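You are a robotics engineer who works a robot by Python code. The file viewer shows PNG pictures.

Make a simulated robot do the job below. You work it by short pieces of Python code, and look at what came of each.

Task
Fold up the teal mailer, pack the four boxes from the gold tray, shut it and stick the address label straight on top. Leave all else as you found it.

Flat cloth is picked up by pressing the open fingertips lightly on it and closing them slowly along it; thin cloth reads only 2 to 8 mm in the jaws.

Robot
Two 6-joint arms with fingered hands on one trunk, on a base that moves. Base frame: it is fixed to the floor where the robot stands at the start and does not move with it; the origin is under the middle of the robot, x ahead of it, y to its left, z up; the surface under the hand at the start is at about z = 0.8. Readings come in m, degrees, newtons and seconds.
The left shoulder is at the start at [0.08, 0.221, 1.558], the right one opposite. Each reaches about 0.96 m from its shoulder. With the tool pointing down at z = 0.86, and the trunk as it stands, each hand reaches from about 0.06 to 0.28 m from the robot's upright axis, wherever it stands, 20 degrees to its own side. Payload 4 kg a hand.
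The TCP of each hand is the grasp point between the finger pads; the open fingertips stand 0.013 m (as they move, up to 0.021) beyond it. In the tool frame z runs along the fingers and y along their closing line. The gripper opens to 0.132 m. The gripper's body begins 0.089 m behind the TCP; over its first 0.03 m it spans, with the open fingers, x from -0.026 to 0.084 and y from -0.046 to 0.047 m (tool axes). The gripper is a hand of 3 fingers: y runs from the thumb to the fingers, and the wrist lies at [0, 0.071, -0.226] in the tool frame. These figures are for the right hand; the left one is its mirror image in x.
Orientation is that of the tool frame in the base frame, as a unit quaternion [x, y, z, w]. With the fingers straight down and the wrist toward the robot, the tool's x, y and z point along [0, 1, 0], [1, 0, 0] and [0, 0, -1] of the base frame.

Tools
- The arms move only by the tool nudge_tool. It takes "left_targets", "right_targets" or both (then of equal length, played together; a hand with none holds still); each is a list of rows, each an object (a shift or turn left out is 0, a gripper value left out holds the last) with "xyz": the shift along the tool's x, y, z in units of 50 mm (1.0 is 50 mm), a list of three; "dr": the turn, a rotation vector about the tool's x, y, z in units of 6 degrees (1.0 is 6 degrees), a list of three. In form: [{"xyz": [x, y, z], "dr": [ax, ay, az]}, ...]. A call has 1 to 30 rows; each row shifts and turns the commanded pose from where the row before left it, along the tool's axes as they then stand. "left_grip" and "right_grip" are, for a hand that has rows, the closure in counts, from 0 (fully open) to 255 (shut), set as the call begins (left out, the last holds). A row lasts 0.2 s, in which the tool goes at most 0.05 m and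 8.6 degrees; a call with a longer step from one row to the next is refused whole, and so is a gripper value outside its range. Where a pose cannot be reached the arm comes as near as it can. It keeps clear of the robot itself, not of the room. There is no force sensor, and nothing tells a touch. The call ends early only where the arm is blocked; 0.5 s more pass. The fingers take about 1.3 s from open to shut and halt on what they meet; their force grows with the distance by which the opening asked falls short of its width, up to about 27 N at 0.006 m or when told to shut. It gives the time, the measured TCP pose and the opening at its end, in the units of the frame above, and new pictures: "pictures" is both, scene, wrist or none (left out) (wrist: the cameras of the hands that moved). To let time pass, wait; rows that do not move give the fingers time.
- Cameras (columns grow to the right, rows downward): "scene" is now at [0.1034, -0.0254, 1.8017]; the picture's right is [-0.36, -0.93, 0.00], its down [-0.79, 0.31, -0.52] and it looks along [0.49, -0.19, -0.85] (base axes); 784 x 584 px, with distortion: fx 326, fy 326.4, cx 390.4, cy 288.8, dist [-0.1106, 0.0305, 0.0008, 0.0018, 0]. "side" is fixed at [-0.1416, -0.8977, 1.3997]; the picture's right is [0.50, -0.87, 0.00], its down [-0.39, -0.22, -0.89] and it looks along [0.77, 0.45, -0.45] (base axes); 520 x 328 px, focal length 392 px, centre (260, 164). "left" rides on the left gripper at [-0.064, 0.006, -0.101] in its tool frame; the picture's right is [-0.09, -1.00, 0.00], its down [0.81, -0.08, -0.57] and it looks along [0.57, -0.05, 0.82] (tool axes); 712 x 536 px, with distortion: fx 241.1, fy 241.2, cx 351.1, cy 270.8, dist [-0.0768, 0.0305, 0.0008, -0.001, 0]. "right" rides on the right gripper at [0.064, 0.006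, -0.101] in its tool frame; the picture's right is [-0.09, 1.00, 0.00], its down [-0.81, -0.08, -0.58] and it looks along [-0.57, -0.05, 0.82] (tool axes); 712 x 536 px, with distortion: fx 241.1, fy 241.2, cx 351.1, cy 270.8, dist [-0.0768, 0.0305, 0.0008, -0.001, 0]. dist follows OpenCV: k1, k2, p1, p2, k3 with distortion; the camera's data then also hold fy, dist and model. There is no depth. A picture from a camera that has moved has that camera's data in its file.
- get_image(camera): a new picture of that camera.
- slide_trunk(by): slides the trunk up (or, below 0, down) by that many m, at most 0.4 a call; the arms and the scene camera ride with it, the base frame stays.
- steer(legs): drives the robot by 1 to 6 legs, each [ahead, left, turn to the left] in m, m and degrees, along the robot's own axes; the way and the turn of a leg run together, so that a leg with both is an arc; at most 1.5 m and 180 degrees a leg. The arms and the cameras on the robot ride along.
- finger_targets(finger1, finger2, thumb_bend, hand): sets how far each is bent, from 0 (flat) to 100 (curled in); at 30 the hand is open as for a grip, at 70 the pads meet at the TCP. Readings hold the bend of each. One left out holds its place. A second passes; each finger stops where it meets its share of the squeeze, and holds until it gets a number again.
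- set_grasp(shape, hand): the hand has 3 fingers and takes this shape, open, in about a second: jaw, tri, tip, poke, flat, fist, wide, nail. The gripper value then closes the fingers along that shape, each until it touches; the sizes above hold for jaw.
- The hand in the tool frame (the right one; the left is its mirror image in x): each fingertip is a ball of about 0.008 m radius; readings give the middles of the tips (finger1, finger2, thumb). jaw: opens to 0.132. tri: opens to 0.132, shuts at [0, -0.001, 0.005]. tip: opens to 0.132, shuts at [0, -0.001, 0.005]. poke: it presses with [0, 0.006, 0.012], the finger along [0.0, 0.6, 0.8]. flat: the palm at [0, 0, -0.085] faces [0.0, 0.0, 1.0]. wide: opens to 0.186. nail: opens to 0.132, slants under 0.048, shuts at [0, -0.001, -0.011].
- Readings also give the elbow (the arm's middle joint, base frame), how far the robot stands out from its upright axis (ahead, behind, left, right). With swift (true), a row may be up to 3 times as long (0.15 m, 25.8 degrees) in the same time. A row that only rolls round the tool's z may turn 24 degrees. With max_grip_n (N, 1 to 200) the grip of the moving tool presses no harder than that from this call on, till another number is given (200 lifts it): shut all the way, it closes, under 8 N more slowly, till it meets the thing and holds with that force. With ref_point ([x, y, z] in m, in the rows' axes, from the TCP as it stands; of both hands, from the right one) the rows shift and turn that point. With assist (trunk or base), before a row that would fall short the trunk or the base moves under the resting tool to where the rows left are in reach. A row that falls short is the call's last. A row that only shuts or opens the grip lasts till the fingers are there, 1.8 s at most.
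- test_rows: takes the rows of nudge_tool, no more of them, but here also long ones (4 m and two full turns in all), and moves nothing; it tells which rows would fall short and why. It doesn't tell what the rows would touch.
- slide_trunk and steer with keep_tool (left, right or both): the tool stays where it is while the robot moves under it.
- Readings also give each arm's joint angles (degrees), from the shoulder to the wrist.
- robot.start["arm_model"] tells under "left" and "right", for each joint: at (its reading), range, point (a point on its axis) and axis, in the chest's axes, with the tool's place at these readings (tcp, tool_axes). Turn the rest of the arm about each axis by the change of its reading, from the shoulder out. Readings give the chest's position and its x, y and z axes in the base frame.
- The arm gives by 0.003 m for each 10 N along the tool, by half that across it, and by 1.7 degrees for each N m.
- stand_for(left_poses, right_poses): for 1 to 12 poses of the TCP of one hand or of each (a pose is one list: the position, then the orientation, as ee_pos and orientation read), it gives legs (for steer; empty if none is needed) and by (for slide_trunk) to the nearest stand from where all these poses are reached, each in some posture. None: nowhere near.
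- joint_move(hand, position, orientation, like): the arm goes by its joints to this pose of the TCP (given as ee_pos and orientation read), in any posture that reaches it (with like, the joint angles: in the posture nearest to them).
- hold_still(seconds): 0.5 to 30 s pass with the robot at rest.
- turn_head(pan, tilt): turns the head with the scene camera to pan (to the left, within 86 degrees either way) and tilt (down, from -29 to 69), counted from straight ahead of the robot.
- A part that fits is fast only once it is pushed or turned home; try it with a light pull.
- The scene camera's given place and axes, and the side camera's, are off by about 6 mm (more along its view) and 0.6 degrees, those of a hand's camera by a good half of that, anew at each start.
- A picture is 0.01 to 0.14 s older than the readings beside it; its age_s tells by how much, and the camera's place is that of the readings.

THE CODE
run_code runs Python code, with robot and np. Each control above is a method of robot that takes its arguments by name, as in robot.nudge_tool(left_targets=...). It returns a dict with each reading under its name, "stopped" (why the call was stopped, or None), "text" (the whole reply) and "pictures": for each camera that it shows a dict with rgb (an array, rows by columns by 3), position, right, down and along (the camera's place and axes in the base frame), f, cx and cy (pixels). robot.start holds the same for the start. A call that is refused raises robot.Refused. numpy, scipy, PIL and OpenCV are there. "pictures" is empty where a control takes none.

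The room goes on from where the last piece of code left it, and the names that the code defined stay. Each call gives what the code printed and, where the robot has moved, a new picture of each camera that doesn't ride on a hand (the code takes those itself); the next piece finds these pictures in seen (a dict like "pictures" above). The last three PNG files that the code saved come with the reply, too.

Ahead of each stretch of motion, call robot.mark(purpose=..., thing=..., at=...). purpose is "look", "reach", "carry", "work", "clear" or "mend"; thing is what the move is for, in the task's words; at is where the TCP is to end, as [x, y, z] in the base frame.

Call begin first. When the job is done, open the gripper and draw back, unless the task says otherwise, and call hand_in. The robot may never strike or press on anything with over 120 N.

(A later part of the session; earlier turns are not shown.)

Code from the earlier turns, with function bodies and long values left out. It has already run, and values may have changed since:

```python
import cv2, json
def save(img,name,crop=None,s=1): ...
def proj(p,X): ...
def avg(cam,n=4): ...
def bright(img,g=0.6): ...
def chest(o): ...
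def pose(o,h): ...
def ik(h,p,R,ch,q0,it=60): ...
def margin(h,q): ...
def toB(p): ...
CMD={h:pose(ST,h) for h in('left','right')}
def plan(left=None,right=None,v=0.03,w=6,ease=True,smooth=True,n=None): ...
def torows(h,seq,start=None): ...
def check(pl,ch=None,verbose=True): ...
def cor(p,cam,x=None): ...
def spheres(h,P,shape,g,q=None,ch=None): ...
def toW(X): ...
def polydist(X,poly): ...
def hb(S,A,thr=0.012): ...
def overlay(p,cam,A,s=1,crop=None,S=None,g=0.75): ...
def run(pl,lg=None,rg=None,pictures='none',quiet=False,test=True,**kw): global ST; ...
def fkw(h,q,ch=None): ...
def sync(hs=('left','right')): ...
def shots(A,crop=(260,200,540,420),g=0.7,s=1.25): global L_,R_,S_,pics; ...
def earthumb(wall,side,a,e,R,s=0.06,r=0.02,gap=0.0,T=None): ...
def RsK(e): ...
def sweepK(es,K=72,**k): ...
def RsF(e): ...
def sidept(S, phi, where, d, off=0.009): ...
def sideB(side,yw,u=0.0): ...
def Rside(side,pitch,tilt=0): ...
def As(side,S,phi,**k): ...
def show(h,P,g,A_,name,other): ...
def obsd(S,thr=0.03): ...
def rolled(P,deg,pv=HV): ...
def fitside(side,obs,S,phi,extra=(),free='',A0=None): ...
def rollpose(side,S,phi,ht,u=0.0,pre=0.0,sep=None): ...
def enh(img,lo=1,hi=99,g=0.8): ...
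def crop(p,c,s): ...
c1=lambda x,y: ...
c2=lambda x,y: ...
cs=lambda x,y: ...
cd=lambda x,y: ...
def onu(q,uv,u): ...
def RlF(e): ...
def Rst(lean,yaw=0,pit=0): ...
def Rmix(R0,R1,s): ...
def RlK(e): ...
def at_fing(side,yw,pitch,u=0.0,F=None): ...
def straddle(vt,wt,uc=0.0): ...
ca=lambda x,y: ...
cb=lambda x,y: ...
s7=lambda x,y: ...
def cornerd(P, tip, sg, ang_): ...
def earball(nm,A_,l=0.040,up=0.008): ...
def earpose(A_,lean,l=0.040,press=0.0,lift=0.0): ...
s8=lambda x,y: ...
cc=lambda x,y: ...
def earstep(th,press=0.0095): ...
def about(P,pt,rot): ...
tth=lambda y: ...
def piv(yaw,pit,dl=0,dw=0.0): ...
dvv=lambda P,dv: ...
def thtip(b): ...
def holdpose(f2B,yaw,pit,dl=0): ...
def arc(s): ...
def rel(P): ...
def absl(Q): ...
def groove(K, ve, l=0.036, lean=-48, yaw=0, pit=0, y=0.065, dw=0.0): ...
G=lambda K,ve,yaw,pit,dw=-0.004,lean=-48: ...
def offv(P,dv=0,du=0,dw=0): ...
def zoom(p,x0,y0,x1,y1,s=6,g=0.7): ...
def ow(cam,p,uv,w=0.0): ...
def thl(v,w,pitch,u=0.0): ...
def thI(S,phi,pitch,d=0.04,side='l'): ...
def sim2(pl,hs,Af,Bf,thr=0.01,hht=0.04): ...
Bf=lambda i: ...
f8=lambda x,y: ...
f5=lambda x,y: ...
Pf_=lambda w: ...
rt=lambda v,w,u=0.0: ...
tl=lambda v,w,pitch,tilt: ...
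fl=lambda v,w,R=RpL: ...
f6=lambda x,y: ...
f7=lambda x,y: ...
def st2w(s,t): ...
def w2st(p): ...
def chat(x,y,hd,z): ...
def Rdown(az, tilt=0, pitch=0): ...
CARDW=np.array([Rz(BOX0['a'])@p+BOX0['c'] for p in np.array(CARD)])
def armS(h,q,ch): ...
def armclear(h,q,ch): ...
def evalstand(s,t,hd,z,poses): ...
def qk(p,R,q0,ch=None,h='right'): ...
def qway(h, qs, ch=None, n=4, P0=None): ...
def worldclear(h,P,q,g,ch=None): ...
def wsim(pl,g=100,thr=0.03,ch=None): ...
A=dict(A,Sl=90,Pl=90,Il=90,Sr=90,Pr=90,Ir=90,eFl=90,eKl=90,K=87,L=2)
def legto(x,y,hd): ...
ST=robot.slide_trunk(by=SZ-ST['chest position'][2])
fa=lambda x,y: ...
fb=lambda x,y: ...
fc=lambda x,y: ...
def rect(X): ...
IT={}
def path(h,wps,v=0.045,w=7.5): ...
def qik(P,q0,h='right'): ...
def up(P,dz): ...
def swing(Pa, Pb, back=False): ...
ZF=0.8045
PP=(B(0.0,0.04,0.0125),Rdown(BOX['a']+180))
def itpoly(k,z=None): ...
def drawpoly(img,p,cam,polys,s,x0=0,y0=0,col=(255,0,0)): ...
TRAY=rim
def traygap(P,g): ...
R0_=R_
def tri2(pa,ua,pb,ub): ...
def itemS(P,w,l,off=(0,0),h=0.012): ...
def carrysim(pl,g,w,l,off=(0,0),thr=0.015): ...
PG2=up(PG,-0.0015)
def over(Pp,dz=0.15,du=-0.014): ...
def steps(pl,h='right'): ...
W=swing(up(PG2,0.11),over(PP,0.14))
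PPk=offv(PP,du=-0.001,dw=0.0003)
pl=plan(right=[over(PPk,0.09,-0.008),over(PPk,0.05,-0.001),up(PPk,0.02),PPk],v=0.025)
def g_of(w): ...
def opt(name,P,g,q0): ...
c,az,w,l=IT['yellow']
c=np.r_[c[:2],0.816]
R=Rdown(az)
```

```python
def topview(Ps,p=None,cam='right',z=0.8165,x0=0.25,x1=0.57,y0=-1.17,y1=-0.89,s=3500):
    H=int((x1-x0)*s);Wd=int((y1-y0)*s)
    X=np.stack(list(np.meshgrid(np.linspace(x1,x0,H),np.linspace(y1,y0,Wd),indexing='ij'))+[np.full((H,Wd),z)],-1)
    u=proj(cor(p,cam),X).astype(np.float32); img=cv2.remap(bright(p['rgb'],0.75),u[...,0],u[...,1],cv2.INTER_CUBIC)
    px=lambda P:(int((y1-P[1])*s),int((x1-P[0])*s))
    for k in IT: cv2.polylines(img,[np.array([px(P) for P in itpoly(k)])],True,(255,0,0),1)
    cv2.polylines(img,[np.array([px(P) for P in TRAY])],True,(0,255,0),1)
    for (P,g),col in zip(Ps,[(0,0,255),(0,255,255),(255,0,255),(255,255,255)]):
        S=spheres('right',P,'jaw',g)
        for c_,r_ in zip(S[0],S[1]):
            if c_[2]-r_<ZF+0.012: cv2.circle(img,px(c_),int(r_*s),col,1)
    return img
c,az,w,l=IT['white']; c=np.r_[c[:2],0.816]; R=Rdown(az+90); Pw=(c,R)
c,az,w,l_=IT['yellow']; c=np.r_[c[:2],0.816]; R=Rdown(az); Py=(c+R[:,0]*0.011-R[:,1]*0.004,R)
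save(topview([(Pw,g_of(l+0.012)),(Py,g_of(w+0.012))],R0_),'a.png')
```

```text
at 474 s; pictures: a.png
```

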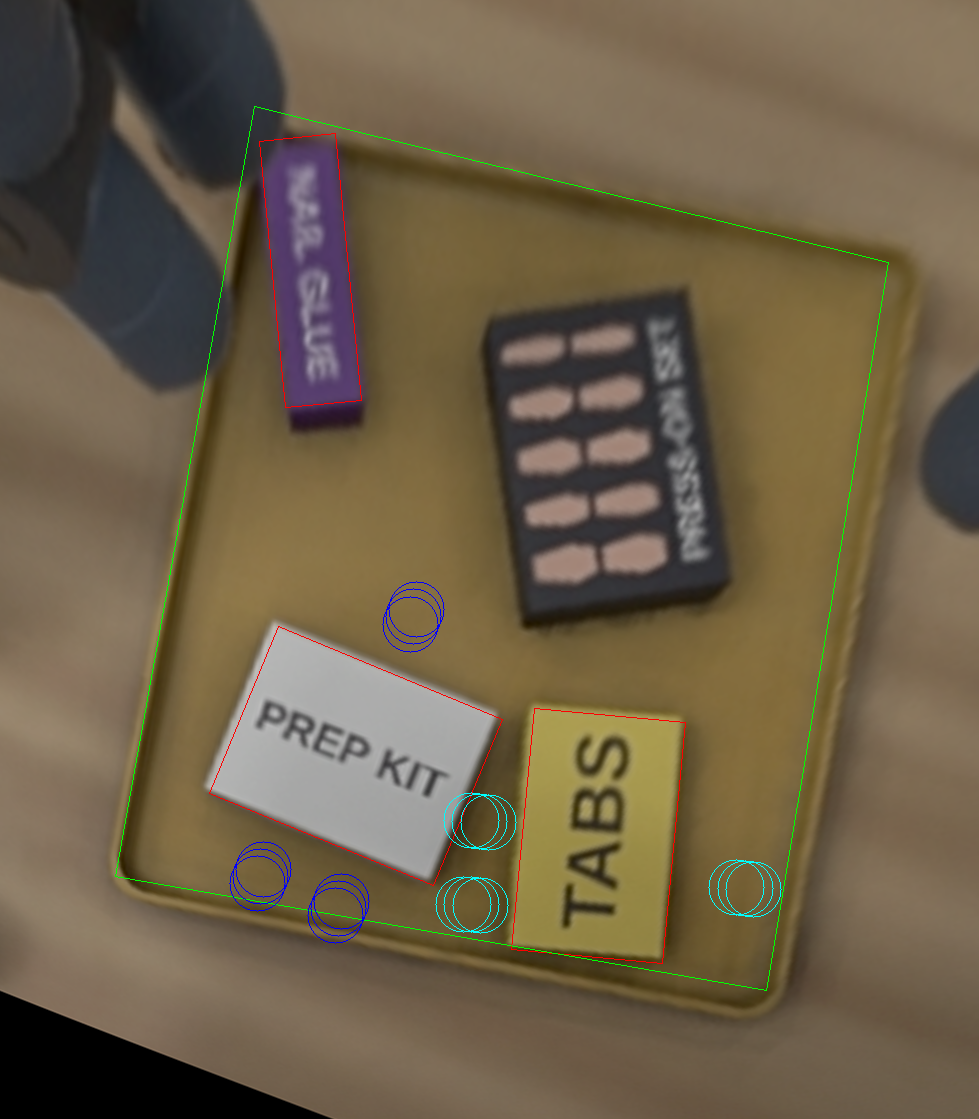

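```python
c,az,w,l=IT['white']; c=np.r_[c[:2],0.816]
for dz in (0,0.05,0.1):
  ch=(chest(ST)[0]+[0,0,dz],chest(ST)[1])
  for daz,tilt,pit in ((0,0,0),(0,6,0),(0,-6,0),(0,0,3),(0,0,-3),(6,0,0)):
    R=Rdown(az-90+daz,tilt,pit); P=(c+R[:,1]*0.004+R[:,0]*0.006,R)
    q,e=ik('right',*P,ch,np.array([41,30,0,60,-20,-90,-30.]),300)
    print(dz,daz,tilt,pit,'e%.4f'%e,q.round(0),'m%.1f'%margin('right',q),{k:round(v*1000) for k,v in worldclear('right',P,q,130,ch).items()})
for azp in (91.3,181.3):
    P=(toW(np.array([0,-0.04,0.0125])),Rdown(azp)); q,e=ik('right',*P,chest(ST),np.array([-60,40,0,45,-30,-55,-126+181-azp]),300); print(azp,q.round(0),e,hb(spheres('right',P,'jaw',130,q),A,0.02))
```

```text
0 0 0 0 e0.0016 [  42.   38.    0.   46.  -26. -115.  -43.] m0.0 {'shelfA': 95, 'cardA': 96, 'shelfH': 200, 'cardH': 91}
0 0 6 0 e0.0000 [  44.   42.    0.   38.  -23. -114.  -45.] m0.6 {'shelfA': 73, 'cardA': 112, 'shelfH': 199, 'cardH': 104}
0 0 -6 0 e0.0004 [  41.   34.    0.   52.  -29. -115.  -40.] m0.0 {'shelfA': 114, 'cardA': 79, 'shelfH': 203, 'cardH': 79}
0 0 0 3 e0.0003 [  42.   41.    0.   40.  -27. -115.  -42.] m0.0 {'shelfA': 91, 'cardA': 92, 'shelfH': 212, 'cardH': 92}
0 0 0 -3 e0.0001 [  43.   35.    0.   51.  -25. -115.  -44.] m0.0 {'shelfA': 97, 'cardA': 100, 'shelfH': 189, 'cardH': 91}
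0 6 0 0 e0.0002 [  42.   36.    0.   49.  -29. -114.  -49.] m1.3 {'shelfA': 102, 'cardA': 90, 'shelfH': 200, 'cardH': 91}
0.05 0 0 0 e0.0002 [  42.   44.    0.   27.  -24. -103.  -37.] m12.3 {'shelfA': 64, 'cardA': 108, 'shelfH': 200, 'cardH': 91}
0.05 0 6 0 e0.0072 [ 44.  55.   0.   4. -20. -94. -37.] m2.2 {'shelfA': 38, 'cardA': 133, 'shelfH': 199, 'cardH': 104}
0.05 0 -6 0 e0.0000 [  41.   38.    0.   37.  -27. -105.  -34.] m10.1 {'shelfA': 87, 'cardA': 89, 'shelfH': 203, 'cardH': 79}
0.05 0 0 3 e0.0039 [ 42.  53.   0.   8. -25. -96. -32.] m5.9 {'shelfA': 56, 'cardA': 110, 'shelfH': 212, 'cardH': 92}
0.05 0 0 -3 e0.0000 [  43.   39.    0.   36.  -23. -104.  -39.] m10.6 {'shelfA': 70, 'cardA': 110, 'shelfH': 189, 'cardH': 91}
0.05 6 0 0 e0.0001 [  42.   41.    0.   32.  -27. -103.  -42.] m12.4 {'shelfA': 73, 'cardA': 101, 'shelfH': 200, 'cardH': 91}
0.1 0 0 0 e0.0240 [ 42.  43.   0.  22. -23. -97. -34.] m18.1 {'shelfA': 57, 'cardA': 115, 'shelfH': 200, 'cardH': 91}
0.1 0 6 0 e0.0352 [ 44.  43.   0.  22. -20. -99. -39.] m15.6 {'shelfA': 44, 'cardA': 131, 'shelfH': 199, 'cardH': 104}
0.1 0 -6 0 e0.0146 [ 41.  42.   0.  22. -26. -95. -29.] m20.0 {'shelfA': 71, 'cardA': 98, 'shelfH': 203, 'cardH': 79}
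0.1 0 0 3 e0.0331 [  42.   43.    0.   22.  -24. -100.  -34.] m15.4 {'shelfA': 61, 'cardA': 110, 'shelfH': 212, 'cardH': 92}
0.1 0 0 -3 e0.0152 [ 43.  42.   0.  22. -22. -94. -34.] m20.0 {'shelfA': 53, 'cardA': 120, 'shelfH': 189, 'cardH': 91}
0.1 6 0 0 e0.0199 [ 42.  42.   0.  22. -26. -95. -38.] m20.0 {'shelfA': 61, 'cardA': 110, 'shelfH': 200, 'cardH': 91}
91.3 [-56.  59.   0.   7. -30. -92. -47.] 0.02291602379110674 {'base': (-1, 'f12'), 'eFr': (6, 'th0'), 'eKr': (6, 'th0'), 'Sr': (7, 'th0'), 'Pr': (1, 'th0'), 'Ir': (0, 'th0'), 'table': (-1, 'f12')}
181.3 [ -55.   29.    0.   62.  -26.  -59. -137.] 3.631201256094875e-06 {'base': (-1, 'f12'), 'F': (13, 'f20'), 'K': (10, 'th0'), 'L': (12, 'th0'), 'table': (-1, 'f12')}
at 474 s; pictures: none, as the robot has not moved
```

```python
CH2=(chest(ST)[0]+[0,0,0.035],chest(ST)[1])
def qik2(P,q0,ch): 
    q,e=ik('right',*P,ch,np.array(q0,float),300); assert e<1.5e-3,(e,q); return q
c,az,w,l=IT['white']; c=np.r_[c[:2],0.816]
gW=g_of(l+0.014); R=Rdown(az-90); PGw=(c+R[:,1]*0.0035+R[:,0]*0.006,R)
print(gW,traygap(PGw,gW))
for dz,da,pit in ((0,0,0),(0.03,0,0),(0.05,0,-4),(0.08,10,-10),(0.08,0,-10),(0.08,0,10),(0.12,25,-10),(0.12,25,10)):
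    P=(PGw[0]+[0,0,dz],Rdown(az-90+da,0,pit)); q,e=ik('right',*P,CH2,np.array([41,30,0,60,-20,-90,-30.]),300); print(dz,da,pit,'e%.4f'%e,q.round(0),{k:round(v*1000) for k,v in worldclear('right',P,q,130,CH2).items()})
save(topview([(PGw,gW)],R0_),'a.png')
for q in ([36,33,0,90,-22,-100,-60],[8,35,0,100,-24,-99,-90],[-38,29,0,103,-26,-99,-120]):
    P=fkw('right',np.array(q,float),CH2); print(P[0].round(3),P[1][:,2].round(2),P[1][:,1].round(2),{k:round(v*1000) for k,v in worldclear('right',P,q,130,CH2).items()})
```

```text
128 {'rim': np.float64(-4.9), 'white': np.float64(4.7), 'yellow': np.float64(29.9), 'purple': np.float64(39.7)}
0 0 0 e0.0000 [  42.   41.    0.   35.  -25. -108.  -39.] {'shelfA': 74, 'cardA': 103, 'shelfH': 200, 'cardH': 91}
0.03 0 0 e0.0000 [  42.   38.    0.   45.  -26. -114.  -42.] {'shelfA': 76, 'cardA': 109, 'shelfH': 184, 'cardH': 96}
0.05 0 -4 e0.0146 [  43.   34.    0.   56.  -25. -115.  -45.] {'shelfA': 74, 'cardA': 120, 'shelfH': 159, 'cardH': 102}
0.08 10 -10 e0.0115 [  45.   29.    0.   70.  -26. -115.  -58.] {'shelfA': 65, 'cardA': 137, 'shelfH': 123, 'cardH': 120}
0.08 0 -10 e0.0327 [  45.   30.    0.   69.  -22. -115.  -48.] {'shelfA': 62, 'cardA': 140, 'shelfH': 123, 'cardH': 113}
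0.08 0 10 e0.0486 [  40.   45.    0.   39.  -32. -115.  -44.] {'shelfA': 72, 'cardA': 106, 'shelfH': 195, 'cardH': 104}
0.12 25 -10 e0.0081 [  44.   29.    0.   77.  -30. -115.  -76.] {'shelfA': 58, 'cardA': 147, 'shelfH': 111, 'cardH': 142}
0.12 25 10 e0.0252 [  37.   35.    0.   62.  -48. -115.  -74.] {'shelfA': 100, 'cardA': 90, 'shelfH': 169, 'cardH': 117}
[ 0.521 -1.051  1.089] [ 0.57 -0.43 -0.7 ] [0.82 0.28 0.5 ] {'shelfA': 101, 'cardA': 146, 'shelfH': 172, 'cardH': 122}
[ 0.719 -0.789  1.163] [ 0.65 -0.01 -0.76] [0.32 0.91 0.26] {'shelfA': 252, 'cardA': 99, 'shelfH': 376, 'cardH': 145}
[ 0.689 -0.317  1.095] [ 0.18  0.27 -0.95] [-0.71  0.7   0.06] {'shelfA': 324, 'cardA': 100, 'shelfH': 632, 'cardH': 119}
at 474 s; pictures: a.png
```

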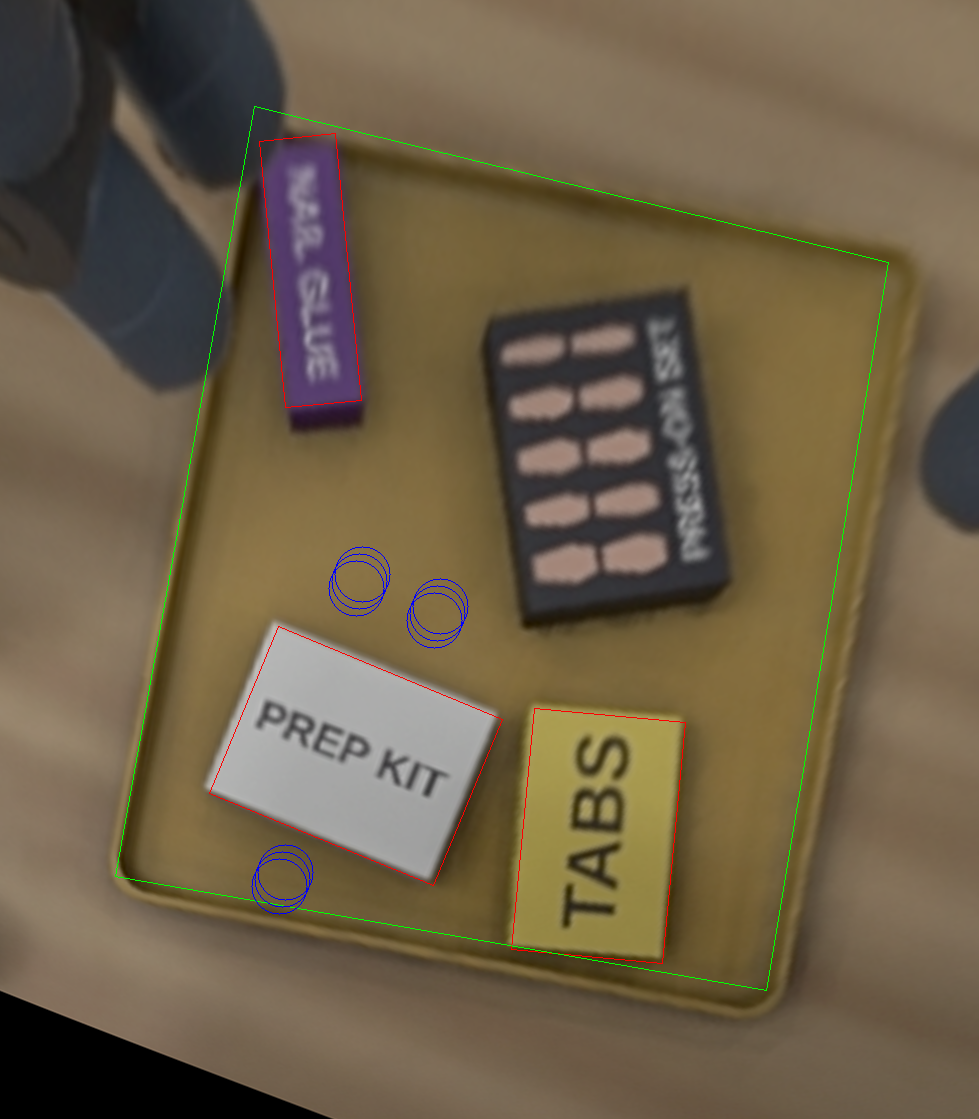

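```python
DZ=0.045; CH2=(chest(ST)[0]+[0,0,DZ],chest(ST)[1])
def swing2(Pa,qa0,Pb,ch,mids):
    qa_=qik2(Pa,qa0,ch); qb_=qik2(Pb,[-58,35,0,60,-28,-70,-135],ch)
    return [Pa]+qway('right',[qa_]+mids+[qb_],ch)[:-1]+[Pb]
midsW=[[42,36,0,64,-25,-108,-62],[34,33,0,90,-23,-101,-95],[8,35,0,98,-24,-97,-120],[-38,29,0,100,-26,-94,-133]]
Ww=swing2(up(PGw,0.032),[42,38,0,45,-26,-110,-42],over(PPk,0.15),CH2,midsW)
cm=dict(CMD); st0=ST
CMD['right']=up(PPk,DZ)
pl=plan(right=[over(PPk,0.09,-0.008)]+Ww[::-1],v=0.045,w=7.8); print(steps(pl)); CMD.update(cm)
Q=check(pl,CH2)['right']
for i,(P,q) in enumerate(zip(pl['right'],Q)):
    c_={k:round(v*1000) for k,v in worldclear('right',P,q,gW,CH2).items() if v<0.05}; b=hb(spheres('right',P,'jaw',gW,q,CH2),A,0.015)
    print(i,P[0].round(3),P[1][:,2].round(2),q.round(0),c_ or '',b or '')
```

```text
(np.float64(0.0461), np.float64(7.6))
right rows 41 min margin 2 max err 0.0000 max joint step 7 end q [  42.   38.    0.   43.  -26. -113.  -41.]
0 [ 0.641 -0.081  0.885] [ 0. -0. -1.] [ -61.   38.    0.   50.  -30.  -60. -129.]  
1 [ 0.637 -0.081  0.911] [ 0. -0. -1.] [ -62.   37.    0.   56.  -28.  -65. -132.]  
2 [ 0.634 -0.081  0.941] [ 0. -0. -1.] [ -62.   36.    0.   62.  -28.  -69. -134.]  
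3 [ 0.632 -0.081  0.968] [ 0.  0. -1.] [ -62.   37.    0.   67.  -27.  -73. -136.]  
4 [ 0.64  -0.1    0.988] [ 0.01  0.02 -1.  ] [ -60.   36.    0.   72.  -27.  -77. -136.]  
5 [ 0.652 -0.132  1.006] [ 0.02  0.05 -1.  ] [ -57.   34.    0.   77.  -27.  -80. -136.]  {'T': (11, 'th0')}
6 [ 0.66  -0.16   1.025] [ 0.04  0.07 -1.  ] [ -55.   33.    0.   83.  -27.  -83. -136.]  {'T': (6, 'th0')}
7 [ 0.667 -0.191  1.044] [ 0.06  0.09 -0.99] [ -52.   31.    0.   88.  -27.  -86. -135.]  {'T': (4, 'th0')}
8 [ 0.673 -0.224  1.062] [ 0.08  0.12 -0.99] [ -49.   31.    0.   93.  -26.  -89. -135.]  
9 [ 0.679 -0.26   1.076] [ 0.1   0.13 -0.99] [ -45.   30.    0.   97.  -26.  -91. -134.]  
10 [ 0.686 -0.299  1.085] [ 0.11  0.14 -0.98] [ -41.   29.    0.   99.  -26.  -93. -134.]  
11 [ 0.695 -0.339  1.089] [ 0.12  0.15 -0.98] [ -37.   29.    0.  100.  -26.  -94. -133.]  
12 [ 0.706 -0.38   1.09 ] [ 0.13  0.15 -0.98] [ -33.   29.    0.  100.  -26.  -95. -132.]  
13 [ 0.716 -0.422  1.095] [ 0.16  0.15 -0.98] [ -28.   30.    0.  100.  -26.  -95. -131.]  
14 [ 0.724 -0.465  1.101] [ 0.18  0.15 -0.97] [ -24.   31.    0.  100.  -25.  -95. -130.]  
15 [ 0.73  -0.508  1.109] [ 0.21  0.15 -0.97] [ -20.   31.    0.  100.  -25.  -95. -129.]  
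16 [ 0.731 -0.552  1.116] [ 0.23  0.14 -0.96] [ -15.   32.    0.  100.  -25.  -96. -128.]  
17 [ 0.731 -0.597  1.124] [ 0.26  0.13 -0.96] [ -11.   33.    0.   99.  -25.  -96. -127.]  
18 [ 0.728 -0.642  1.13 ] [ 0.29  0.12 -0.95] [  -6.   34.    0.   99.  -25.  -96. -125.]  
19 [ 0.719 -0.687  1.136] [ 0.32  0.1  -0.94] [  -2.   34.    0.   99.  -24.  -96. -124.]  
20 [ 0.707 -0.731  1.138] [ 0.34  0.08 -0.94] [   3.   35.    0.   98.  -24.  -97. -122.]  
21 [ 0.689 -0.774  1.139] [ 0.36  0.06 -0.93] [   7.   35.    0.   98.  -24.  -97. -120.]  
22 [ 0.669 -0.814  1.137] [ 0.38  0.04 -0.92] [  11.   35.    0.   98.  -24.  -98. -118.]  
23 [ 0.645 -0.852  1.13 ] [ 0.4   0.03 -0.92] [  16.   35.    0.   97.  -24.  -98. -115.]  
24 [ 0.619 -0.888  1.121] [ 0.41  0.01 -0.91] [  20.   34.    0.   96.  -24.  -98. -112.]  
25 [ 0.591 -0.922  1.11 ] [ 0.42 -0.02 -0.91] [  24.   34.    0.   95.  -23.  -99. -108.]  
26 [ 0.563 -0.95   1.098] [ 0.44 -0.04 -0.9 ] [  28.   33.    0.   93.  -23. -100. -104.]  
27 [ 0.537 -0.974  1.085] [ 0.44 -0.06 -0.89] [  32.   33.    0.   92.  -23. -100.  -99.]  
28 [ 0.516 -0.993  1.071] [ 0.44 -0.09 -0.89] [  34.   33.    0.   90.  -23. -101.  -95.]  
29 [ 0.499 -1.007  1.055] [ 0.44 -0.11 -0.89] [  36.   33.    0.   87.  -23. -102.  -89.]  
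30 [ 0.483 -1.02   1.037] [ 0.42 -0.12 -0.9 ] [  38.   34.    0.   83.  -24. -103.  -85.]  
31 [ 0.467 -1.029  1.017] [ 0.4  -0.13 -0.91] [  39.   34.    0.   80.  -24. -104.  -80.]  
32 [ 0.452 -1.036  0.997] [ 0.37 -0.13 -0.92] [  40.   35.    0.   75.  -24. -105.  -75.]  
33 [ 0.438 -1.037  0.975] [ 0.33 -0.13 -0.94] [  41.   35.    0.   72.  -25. -106.  -70.]  
34 [ 0.425 -1.037  0.954] [ 0.29 -0.12 -0.95] [  42.   36.    0.   67.  -25. -107.  -65.]  
35 [ 0.414 -1.033  0.933] [ 0.24 -0.11 -0.96] [  42.   36.    0.   63.  -25. -108.  -61.]  
36 [ 0.404 -1.026  0.913] [ 0.2  -0.09 -0.98] [  42.   37.    0.   58.  -25. -109.  -56.]  
37 [ 0.393 -1.018  0.894] [ 0.14 -0.07 -0.99] [  42.   37.    0.   54.  -25. -110.  -52.]  
38 [ 0.381 -1.009  0.876] [ 0.1  -0.05 -0.99] [  42.   38.    0.   50.  -25. -111.  -48.]  
39 [ 0.37  -0.998  0.861] [ 0.05 -0.02 -1.  ] [  42.   38.    0.   46.  -26. -112.  -45.]  
40 [ 0.359 -0.987  0.848] [ 0.  0. -1.] [  42.   38.    0.   43.  -26. -113.  -41.]
at 474 s; pictures: none, as the robot has not moved
```

```python
def bump(W,amt=0.03,yc=-0.19,wd=0.085):
    return [(P[0]-[amt*np.exp(-((P[0][1]-yc)/wd)**2),0,0],P[1]) for P in W[:-1]]+[W[-1]]
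def fullsim(pl,g,ch=None,w=0,l=0,thr=0.012,off=(0,0)):
    Q=check(pl,ch)['right']
    for i,(P,q) in enumerate(zip(pl['right'],Q)):
        c_={k:round(v*1000) for k,v in worldclear('right',P,q,g,ch).items() if v<0.04}; b=hb(spheres('right',P,'jaw',g,q,ch),A,thr); b.pop('table',None); s=''
        if w:
            I=itemS(P,w,l,off); bi=hb(I,A,thr+0.005); bi.pop('table',None); dc=polydist(I[0],CARDW).min()
            if bi: s+=' item %s'%bi
            if dc<0.04: s+=' itemcard %d'%(dc*1000)
        if c_ or b or s: print(i,P[0].round(3),c_ or '',b or '',s)
    print(steps(pl))
robot.mark(purpose='clear',thing='black box in the mailer',at=up(PPk,0.05)[0].tolist())
ST=robot.slide_trunk(by=0.05); print(ST['stopped'],ST['chest position']); sync(); print(toB(CMD['right'][0]),toB(pose(ST,'right')[0]))
Ww=bump(swing2(up(PGw,0.03),[42,38,0,45,-26,-110,-42],over(PPk,0.15),chest(ST),midsW))
pl=plan(right=[over(PPk,0.09,-0.008)]+Ww[::-1],v=0.046,w=7.9)
fullsim(pl,gW)
```

```text
None [0.1312, -0.2623, 1.4343]
[-0.00027176  0.04118085  0.06538766] [0.00031524 0.04148101 0.06405399]
right rows 40 min margin 3 max err 0.0000 max joint step 8 end q [  42.   39.    0.   42.  -25. -112.  -41.]
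(np.float64(0.0472), np.float64(7.9))
at 476 s; pictures: scene, side
```

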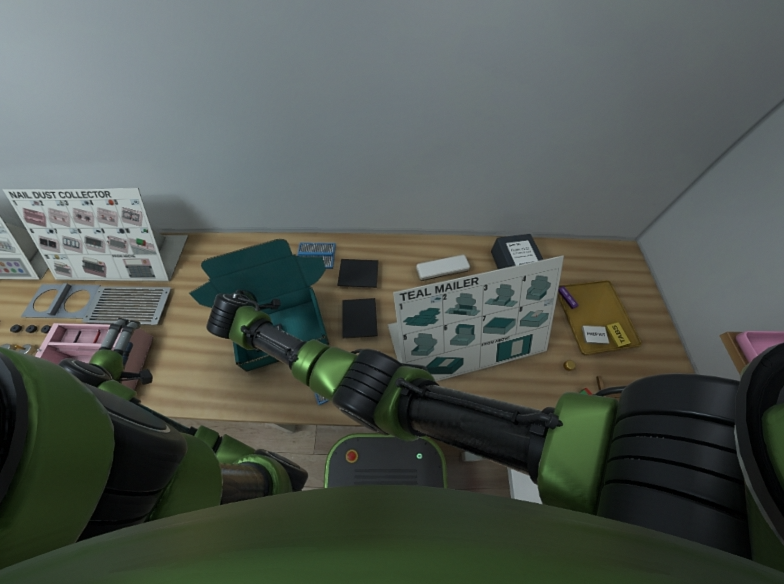

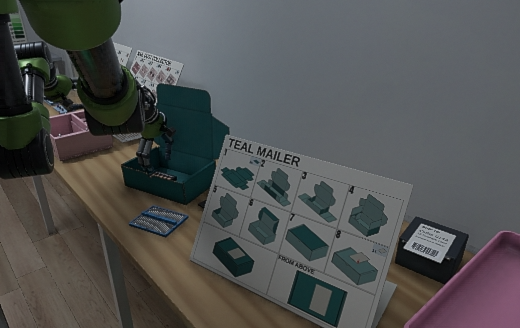

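```python
robot.mark(purpose='reach',thing='white box on the gold tray',at=PGw[0].tolist())
o=run(pl,rg=gW)
print(pose(o,'right')[0]-CMD['right'][0],o['right_joint angles'],o['chest position'])
R_=avg('right',3)
def tipsat(P,o):
    return P[0]+np.array(o['right_fingertips'])@P[1].T
img=drawpoly(overlay(R_,'right',None,2),R_,'right',[itpoly(k) for k in IT],2)
drawpoly(img,R_,'right',[TRAY],2,col=(0,255,0))
save(img,'a.png'); save(topview([(PGw,gW)],R_),'b.png')
```

```text
right box [-0.3097 -0.8597  0.0402] err mm [-2.1  0.7 -2.1] deg 0.3 w 0.0654 bend [50.0, 50.0, 50.0]
[-0.00207496  0.00066434 -0.0021    ] [42.7, 37.0, 0.0, 44.9, -25.7, -113.2, -41.9] [0.1299, -0.2656, 1.4342]
at 486 s; pictures: scene, side, a.png, b.png
```

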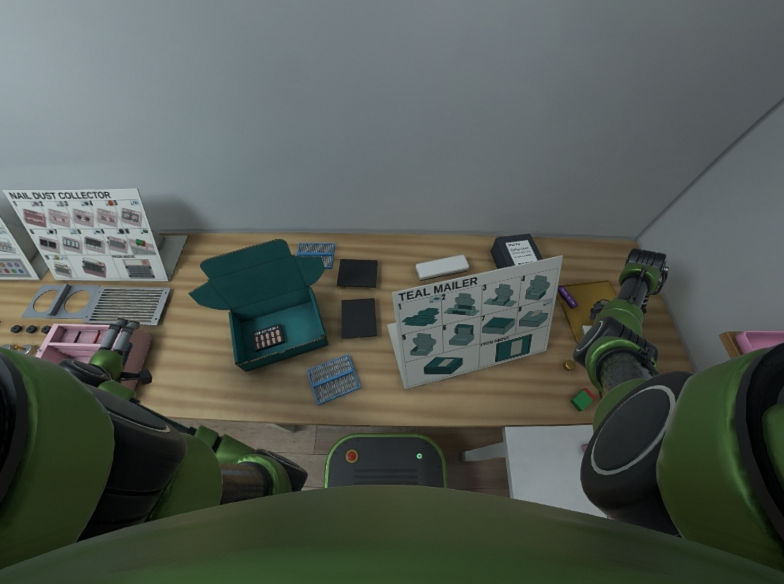

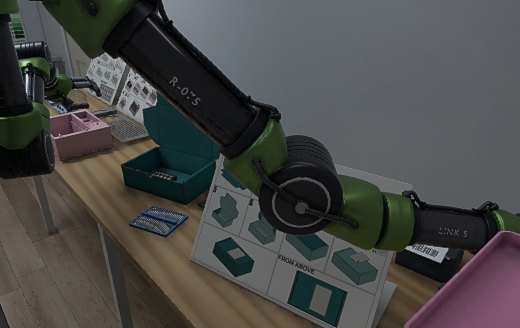

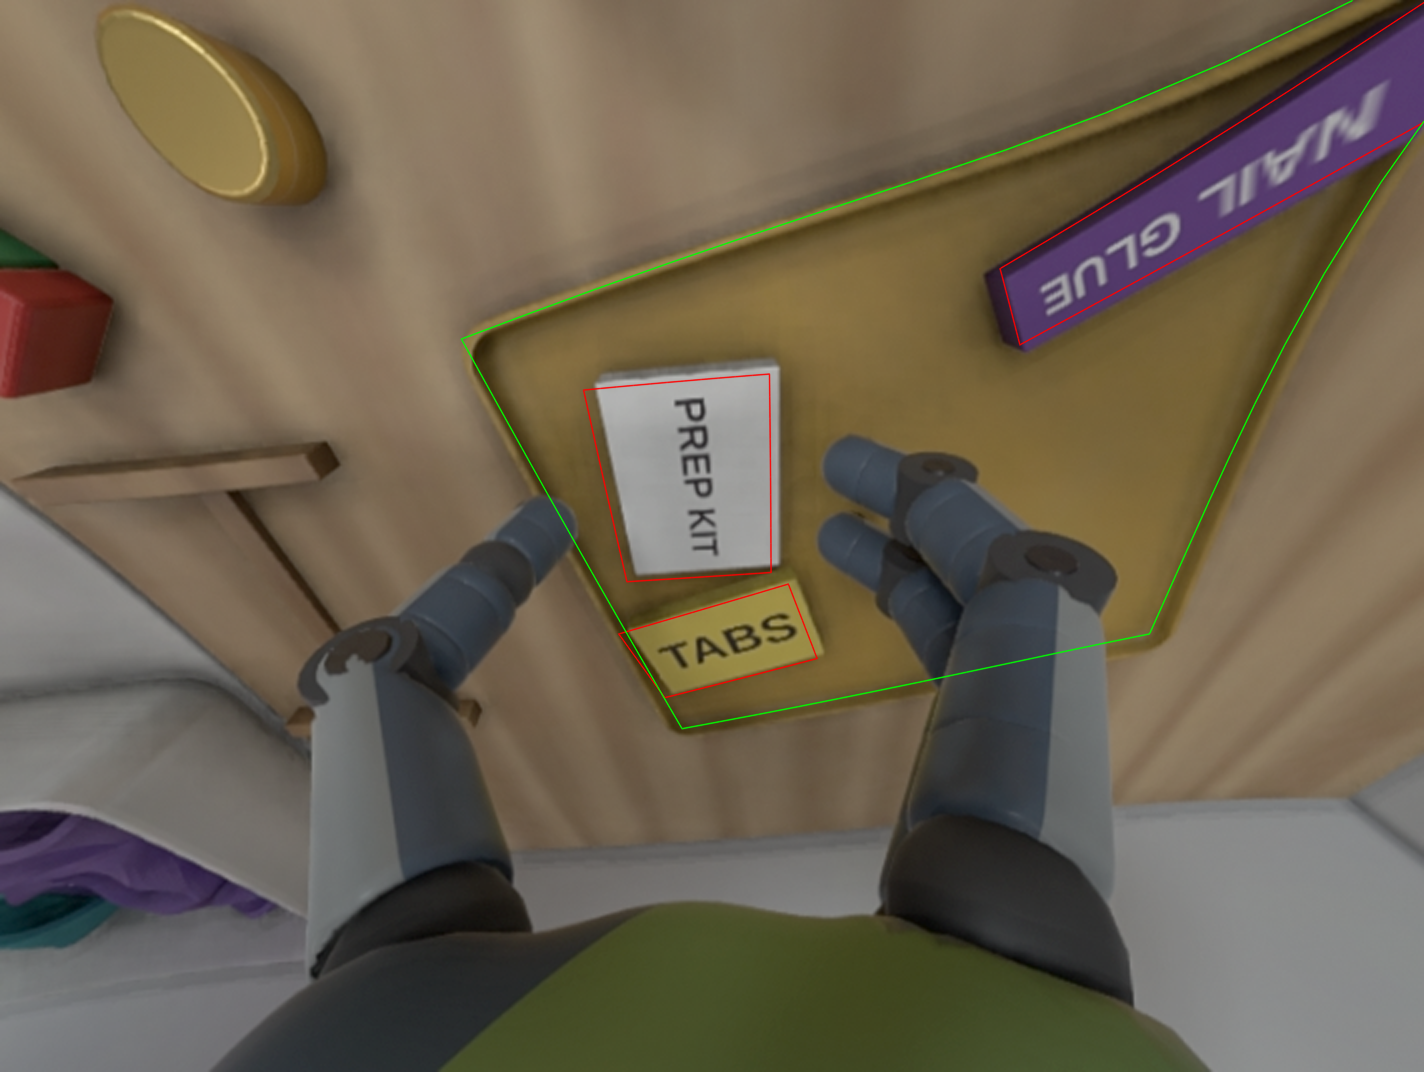

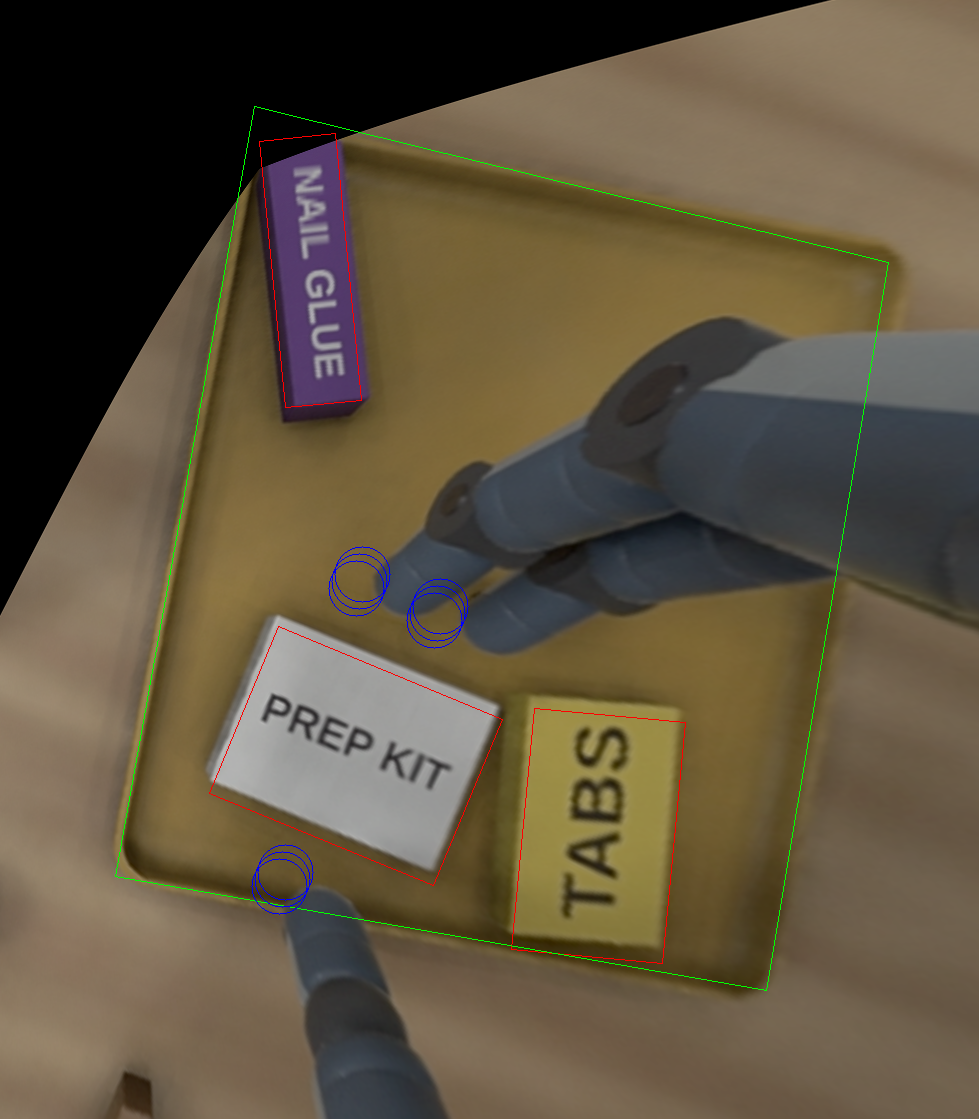

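```python
PGw2=(PGw[0]+PGw[1][:,1]*0.0045+[0,0,0.0018],PGw[1])
pl=plan(right=[up(PGw2,0.016),PGw2],v=0.012)
o=run(pl); print(pose(o,'right')[0],o['right_fingertips'])
R1_=R_; R_=avg('right',3); save(overlay(R_,'right',None,2),'a.png')
```

```text
right box [-0.3041 -0.8612  0.0142] err mm [-0.6  1.   0.1] deg 0.0 w 0.065 bend [50.0, 50.0, 50.0]
[ 0.363  -0.9882  0.8179] [[0.0127, 0.041, 0.005], [-0.0114, 0.0405, 0.0053], [0.0006, -0.0424, 0.0041]]
at 487 s; pictures: scene, side, a.png
```

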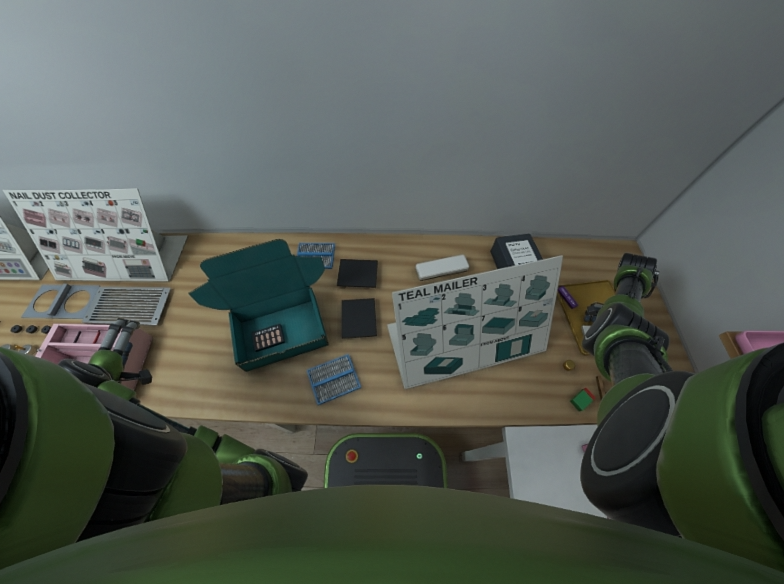

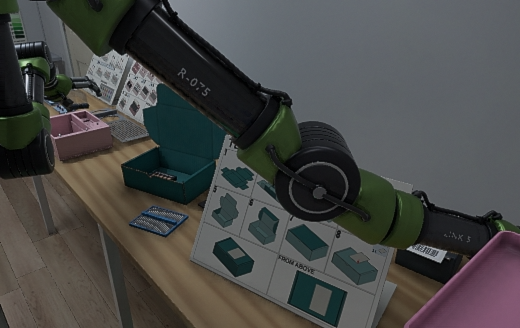

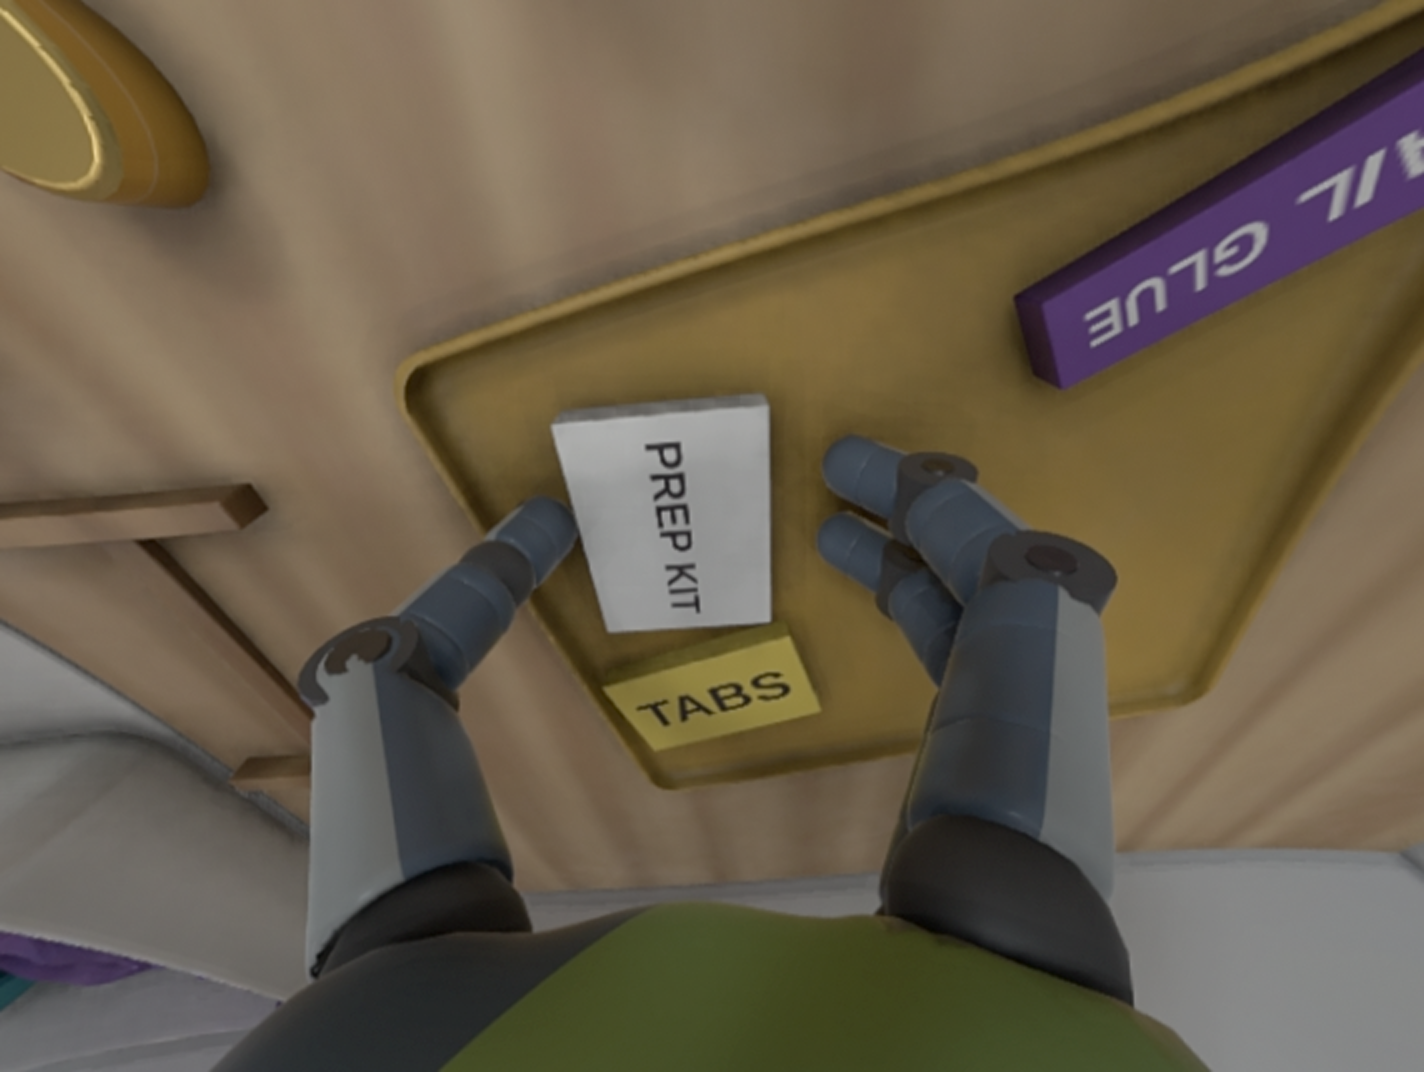

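```python
PGw3=(PGw2[0]-PGw2[1][:,1]*0.003+[0,0,-0.001],PGw2[1])
Pm=((PGw2[0]+PGw3[0])/2,PGw2[1])
o=run({'right':[Pm]+[PGw3]*5},rg=255,max_grip_n=10)
w0=o['right_grip_width']; print(pose(o,'right')[0],o['right_fingertips'])
assert 0.044<w0<0.054
PPw=(toW(np.array([-0.001,-0.04,0.0135])),PP[1])
robot.mark(purpose='carry',thing='white box into the mailer',at=PPw[0].tolist())
o=run(plan(right=[up(PGw3,0.03)],v=0.012)); print(o['right_fingertips'])
R_=avg('right',3); save(overlay(R_,'right',None,2),'a.png')
W=bump(swing2(up(PGw3,0.03),[42,38,0,45,-26,-110,-42],over(PPw,0.14),chest(ST),midsW),0.035,-0.25,0.08)[1:]
pl=plan(right=W,v=0.046,w=7.9); fullsim(pl,150,None,0.052,0.07,off=(-0.006,0))
```

```text
right box [-0.3054 -0.8618  0.0147] err mm [ 0.9 -0.8  1.6] deg 0.2 w 0.0472 bend [56.0, 56.0, 56.0]
[ 0.3618 -0.9888  0.8184] [[0.0119, 0.0313, 0.005], [-0.0117, 0.0322, 0.0057], [-0.0004, -0.0316, 0.0039]]
right box [-0.3063 -0.8606  0.0426] err mm [-0.1  0.4 -0.5] deg 0.1 w 0.047 bend [56.0, 56.0, 56.0]
[[0.0117, 0.0317, 0.0063], [-0.0117, 0.0322, 0.0057], [-0.0004, -0.0316, 0.0039]]
right rows 36 min margin 3 max err 0.0000 max joint step 5 end q [ -56.   28.    0.   79.  -24.  -74. -143.]
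(np.float64(0.0475), np.float64(7.9))
at 490 s; pictures: scene, side, a.png
```

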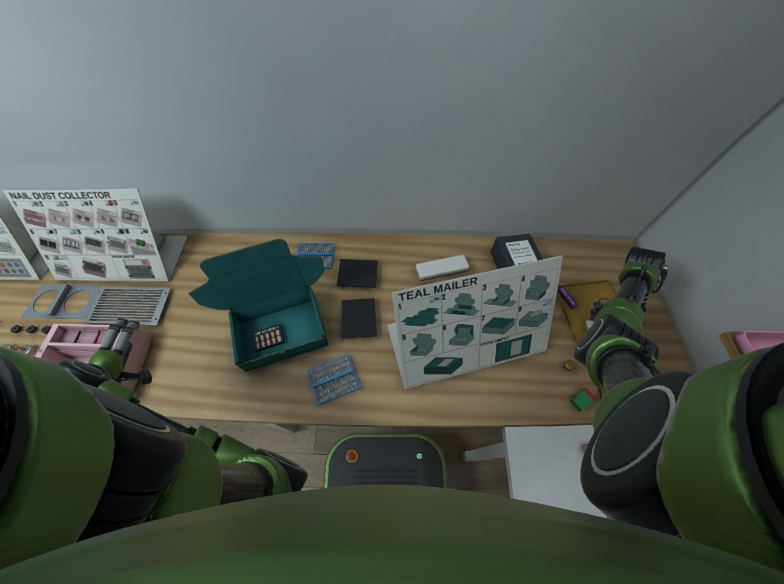

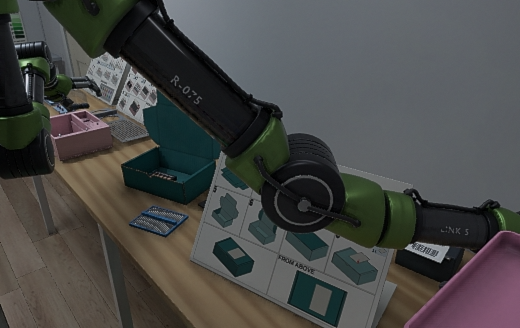

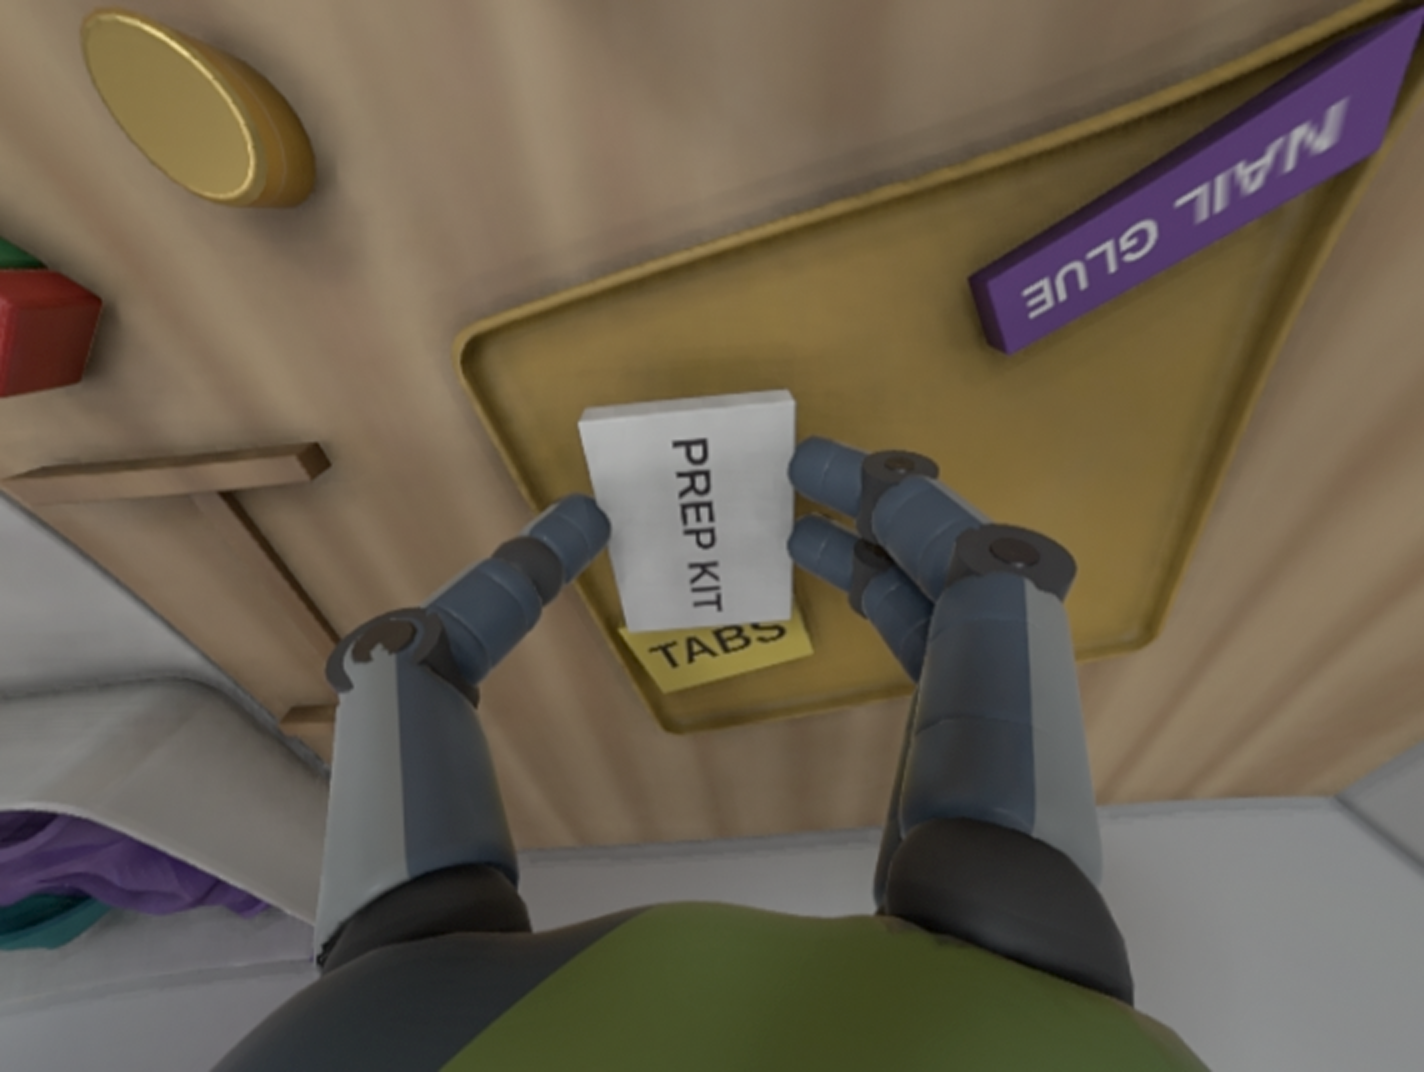

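```python
PPw=(toW(np.array([-0.001,-0.051,0.0138])),PP[1])
W=bump(swing2(up(PGw3,0.03),[42,38,0,45,-26,-110,-42],over(PPw,0.14,-0.012),chest(ST),midsW),0.035,-0.26,0.08)[1:]+[over(PPw,0.09,-0.006),over(PPw,0.05,0)]
pl=plan(right=W,v=0.046,w=7.9); fullsim(pl,150,None,0.052,0.07,off=(-0.006,0))
o=run(pl); print(o['right_fingertips'])
R_=avg('right',3); save(overlay(R_,'right',A,2),'a.png')
```

```text
right rows 38 min margin 3 max err 0.0000 max joint step 7 end q [ -54.   28.    0.   64.  -25.  -60. -138.]
(np.float64(0.0474), np.float64(7.8))
right box [-0.002  -0.0506  0.0614] err mm [-1.   0.4 -2.4] deg 0.2 w 0.0473 bend [56.0, 56.0, 56.0]
[[0.0121, 0.0315, 0.0057], [-0.0121, 0.0312, 0.0053], [-0.0004, -0.0316, 0.0039]]
at 499 s; pictures: scene, side, a.png
```

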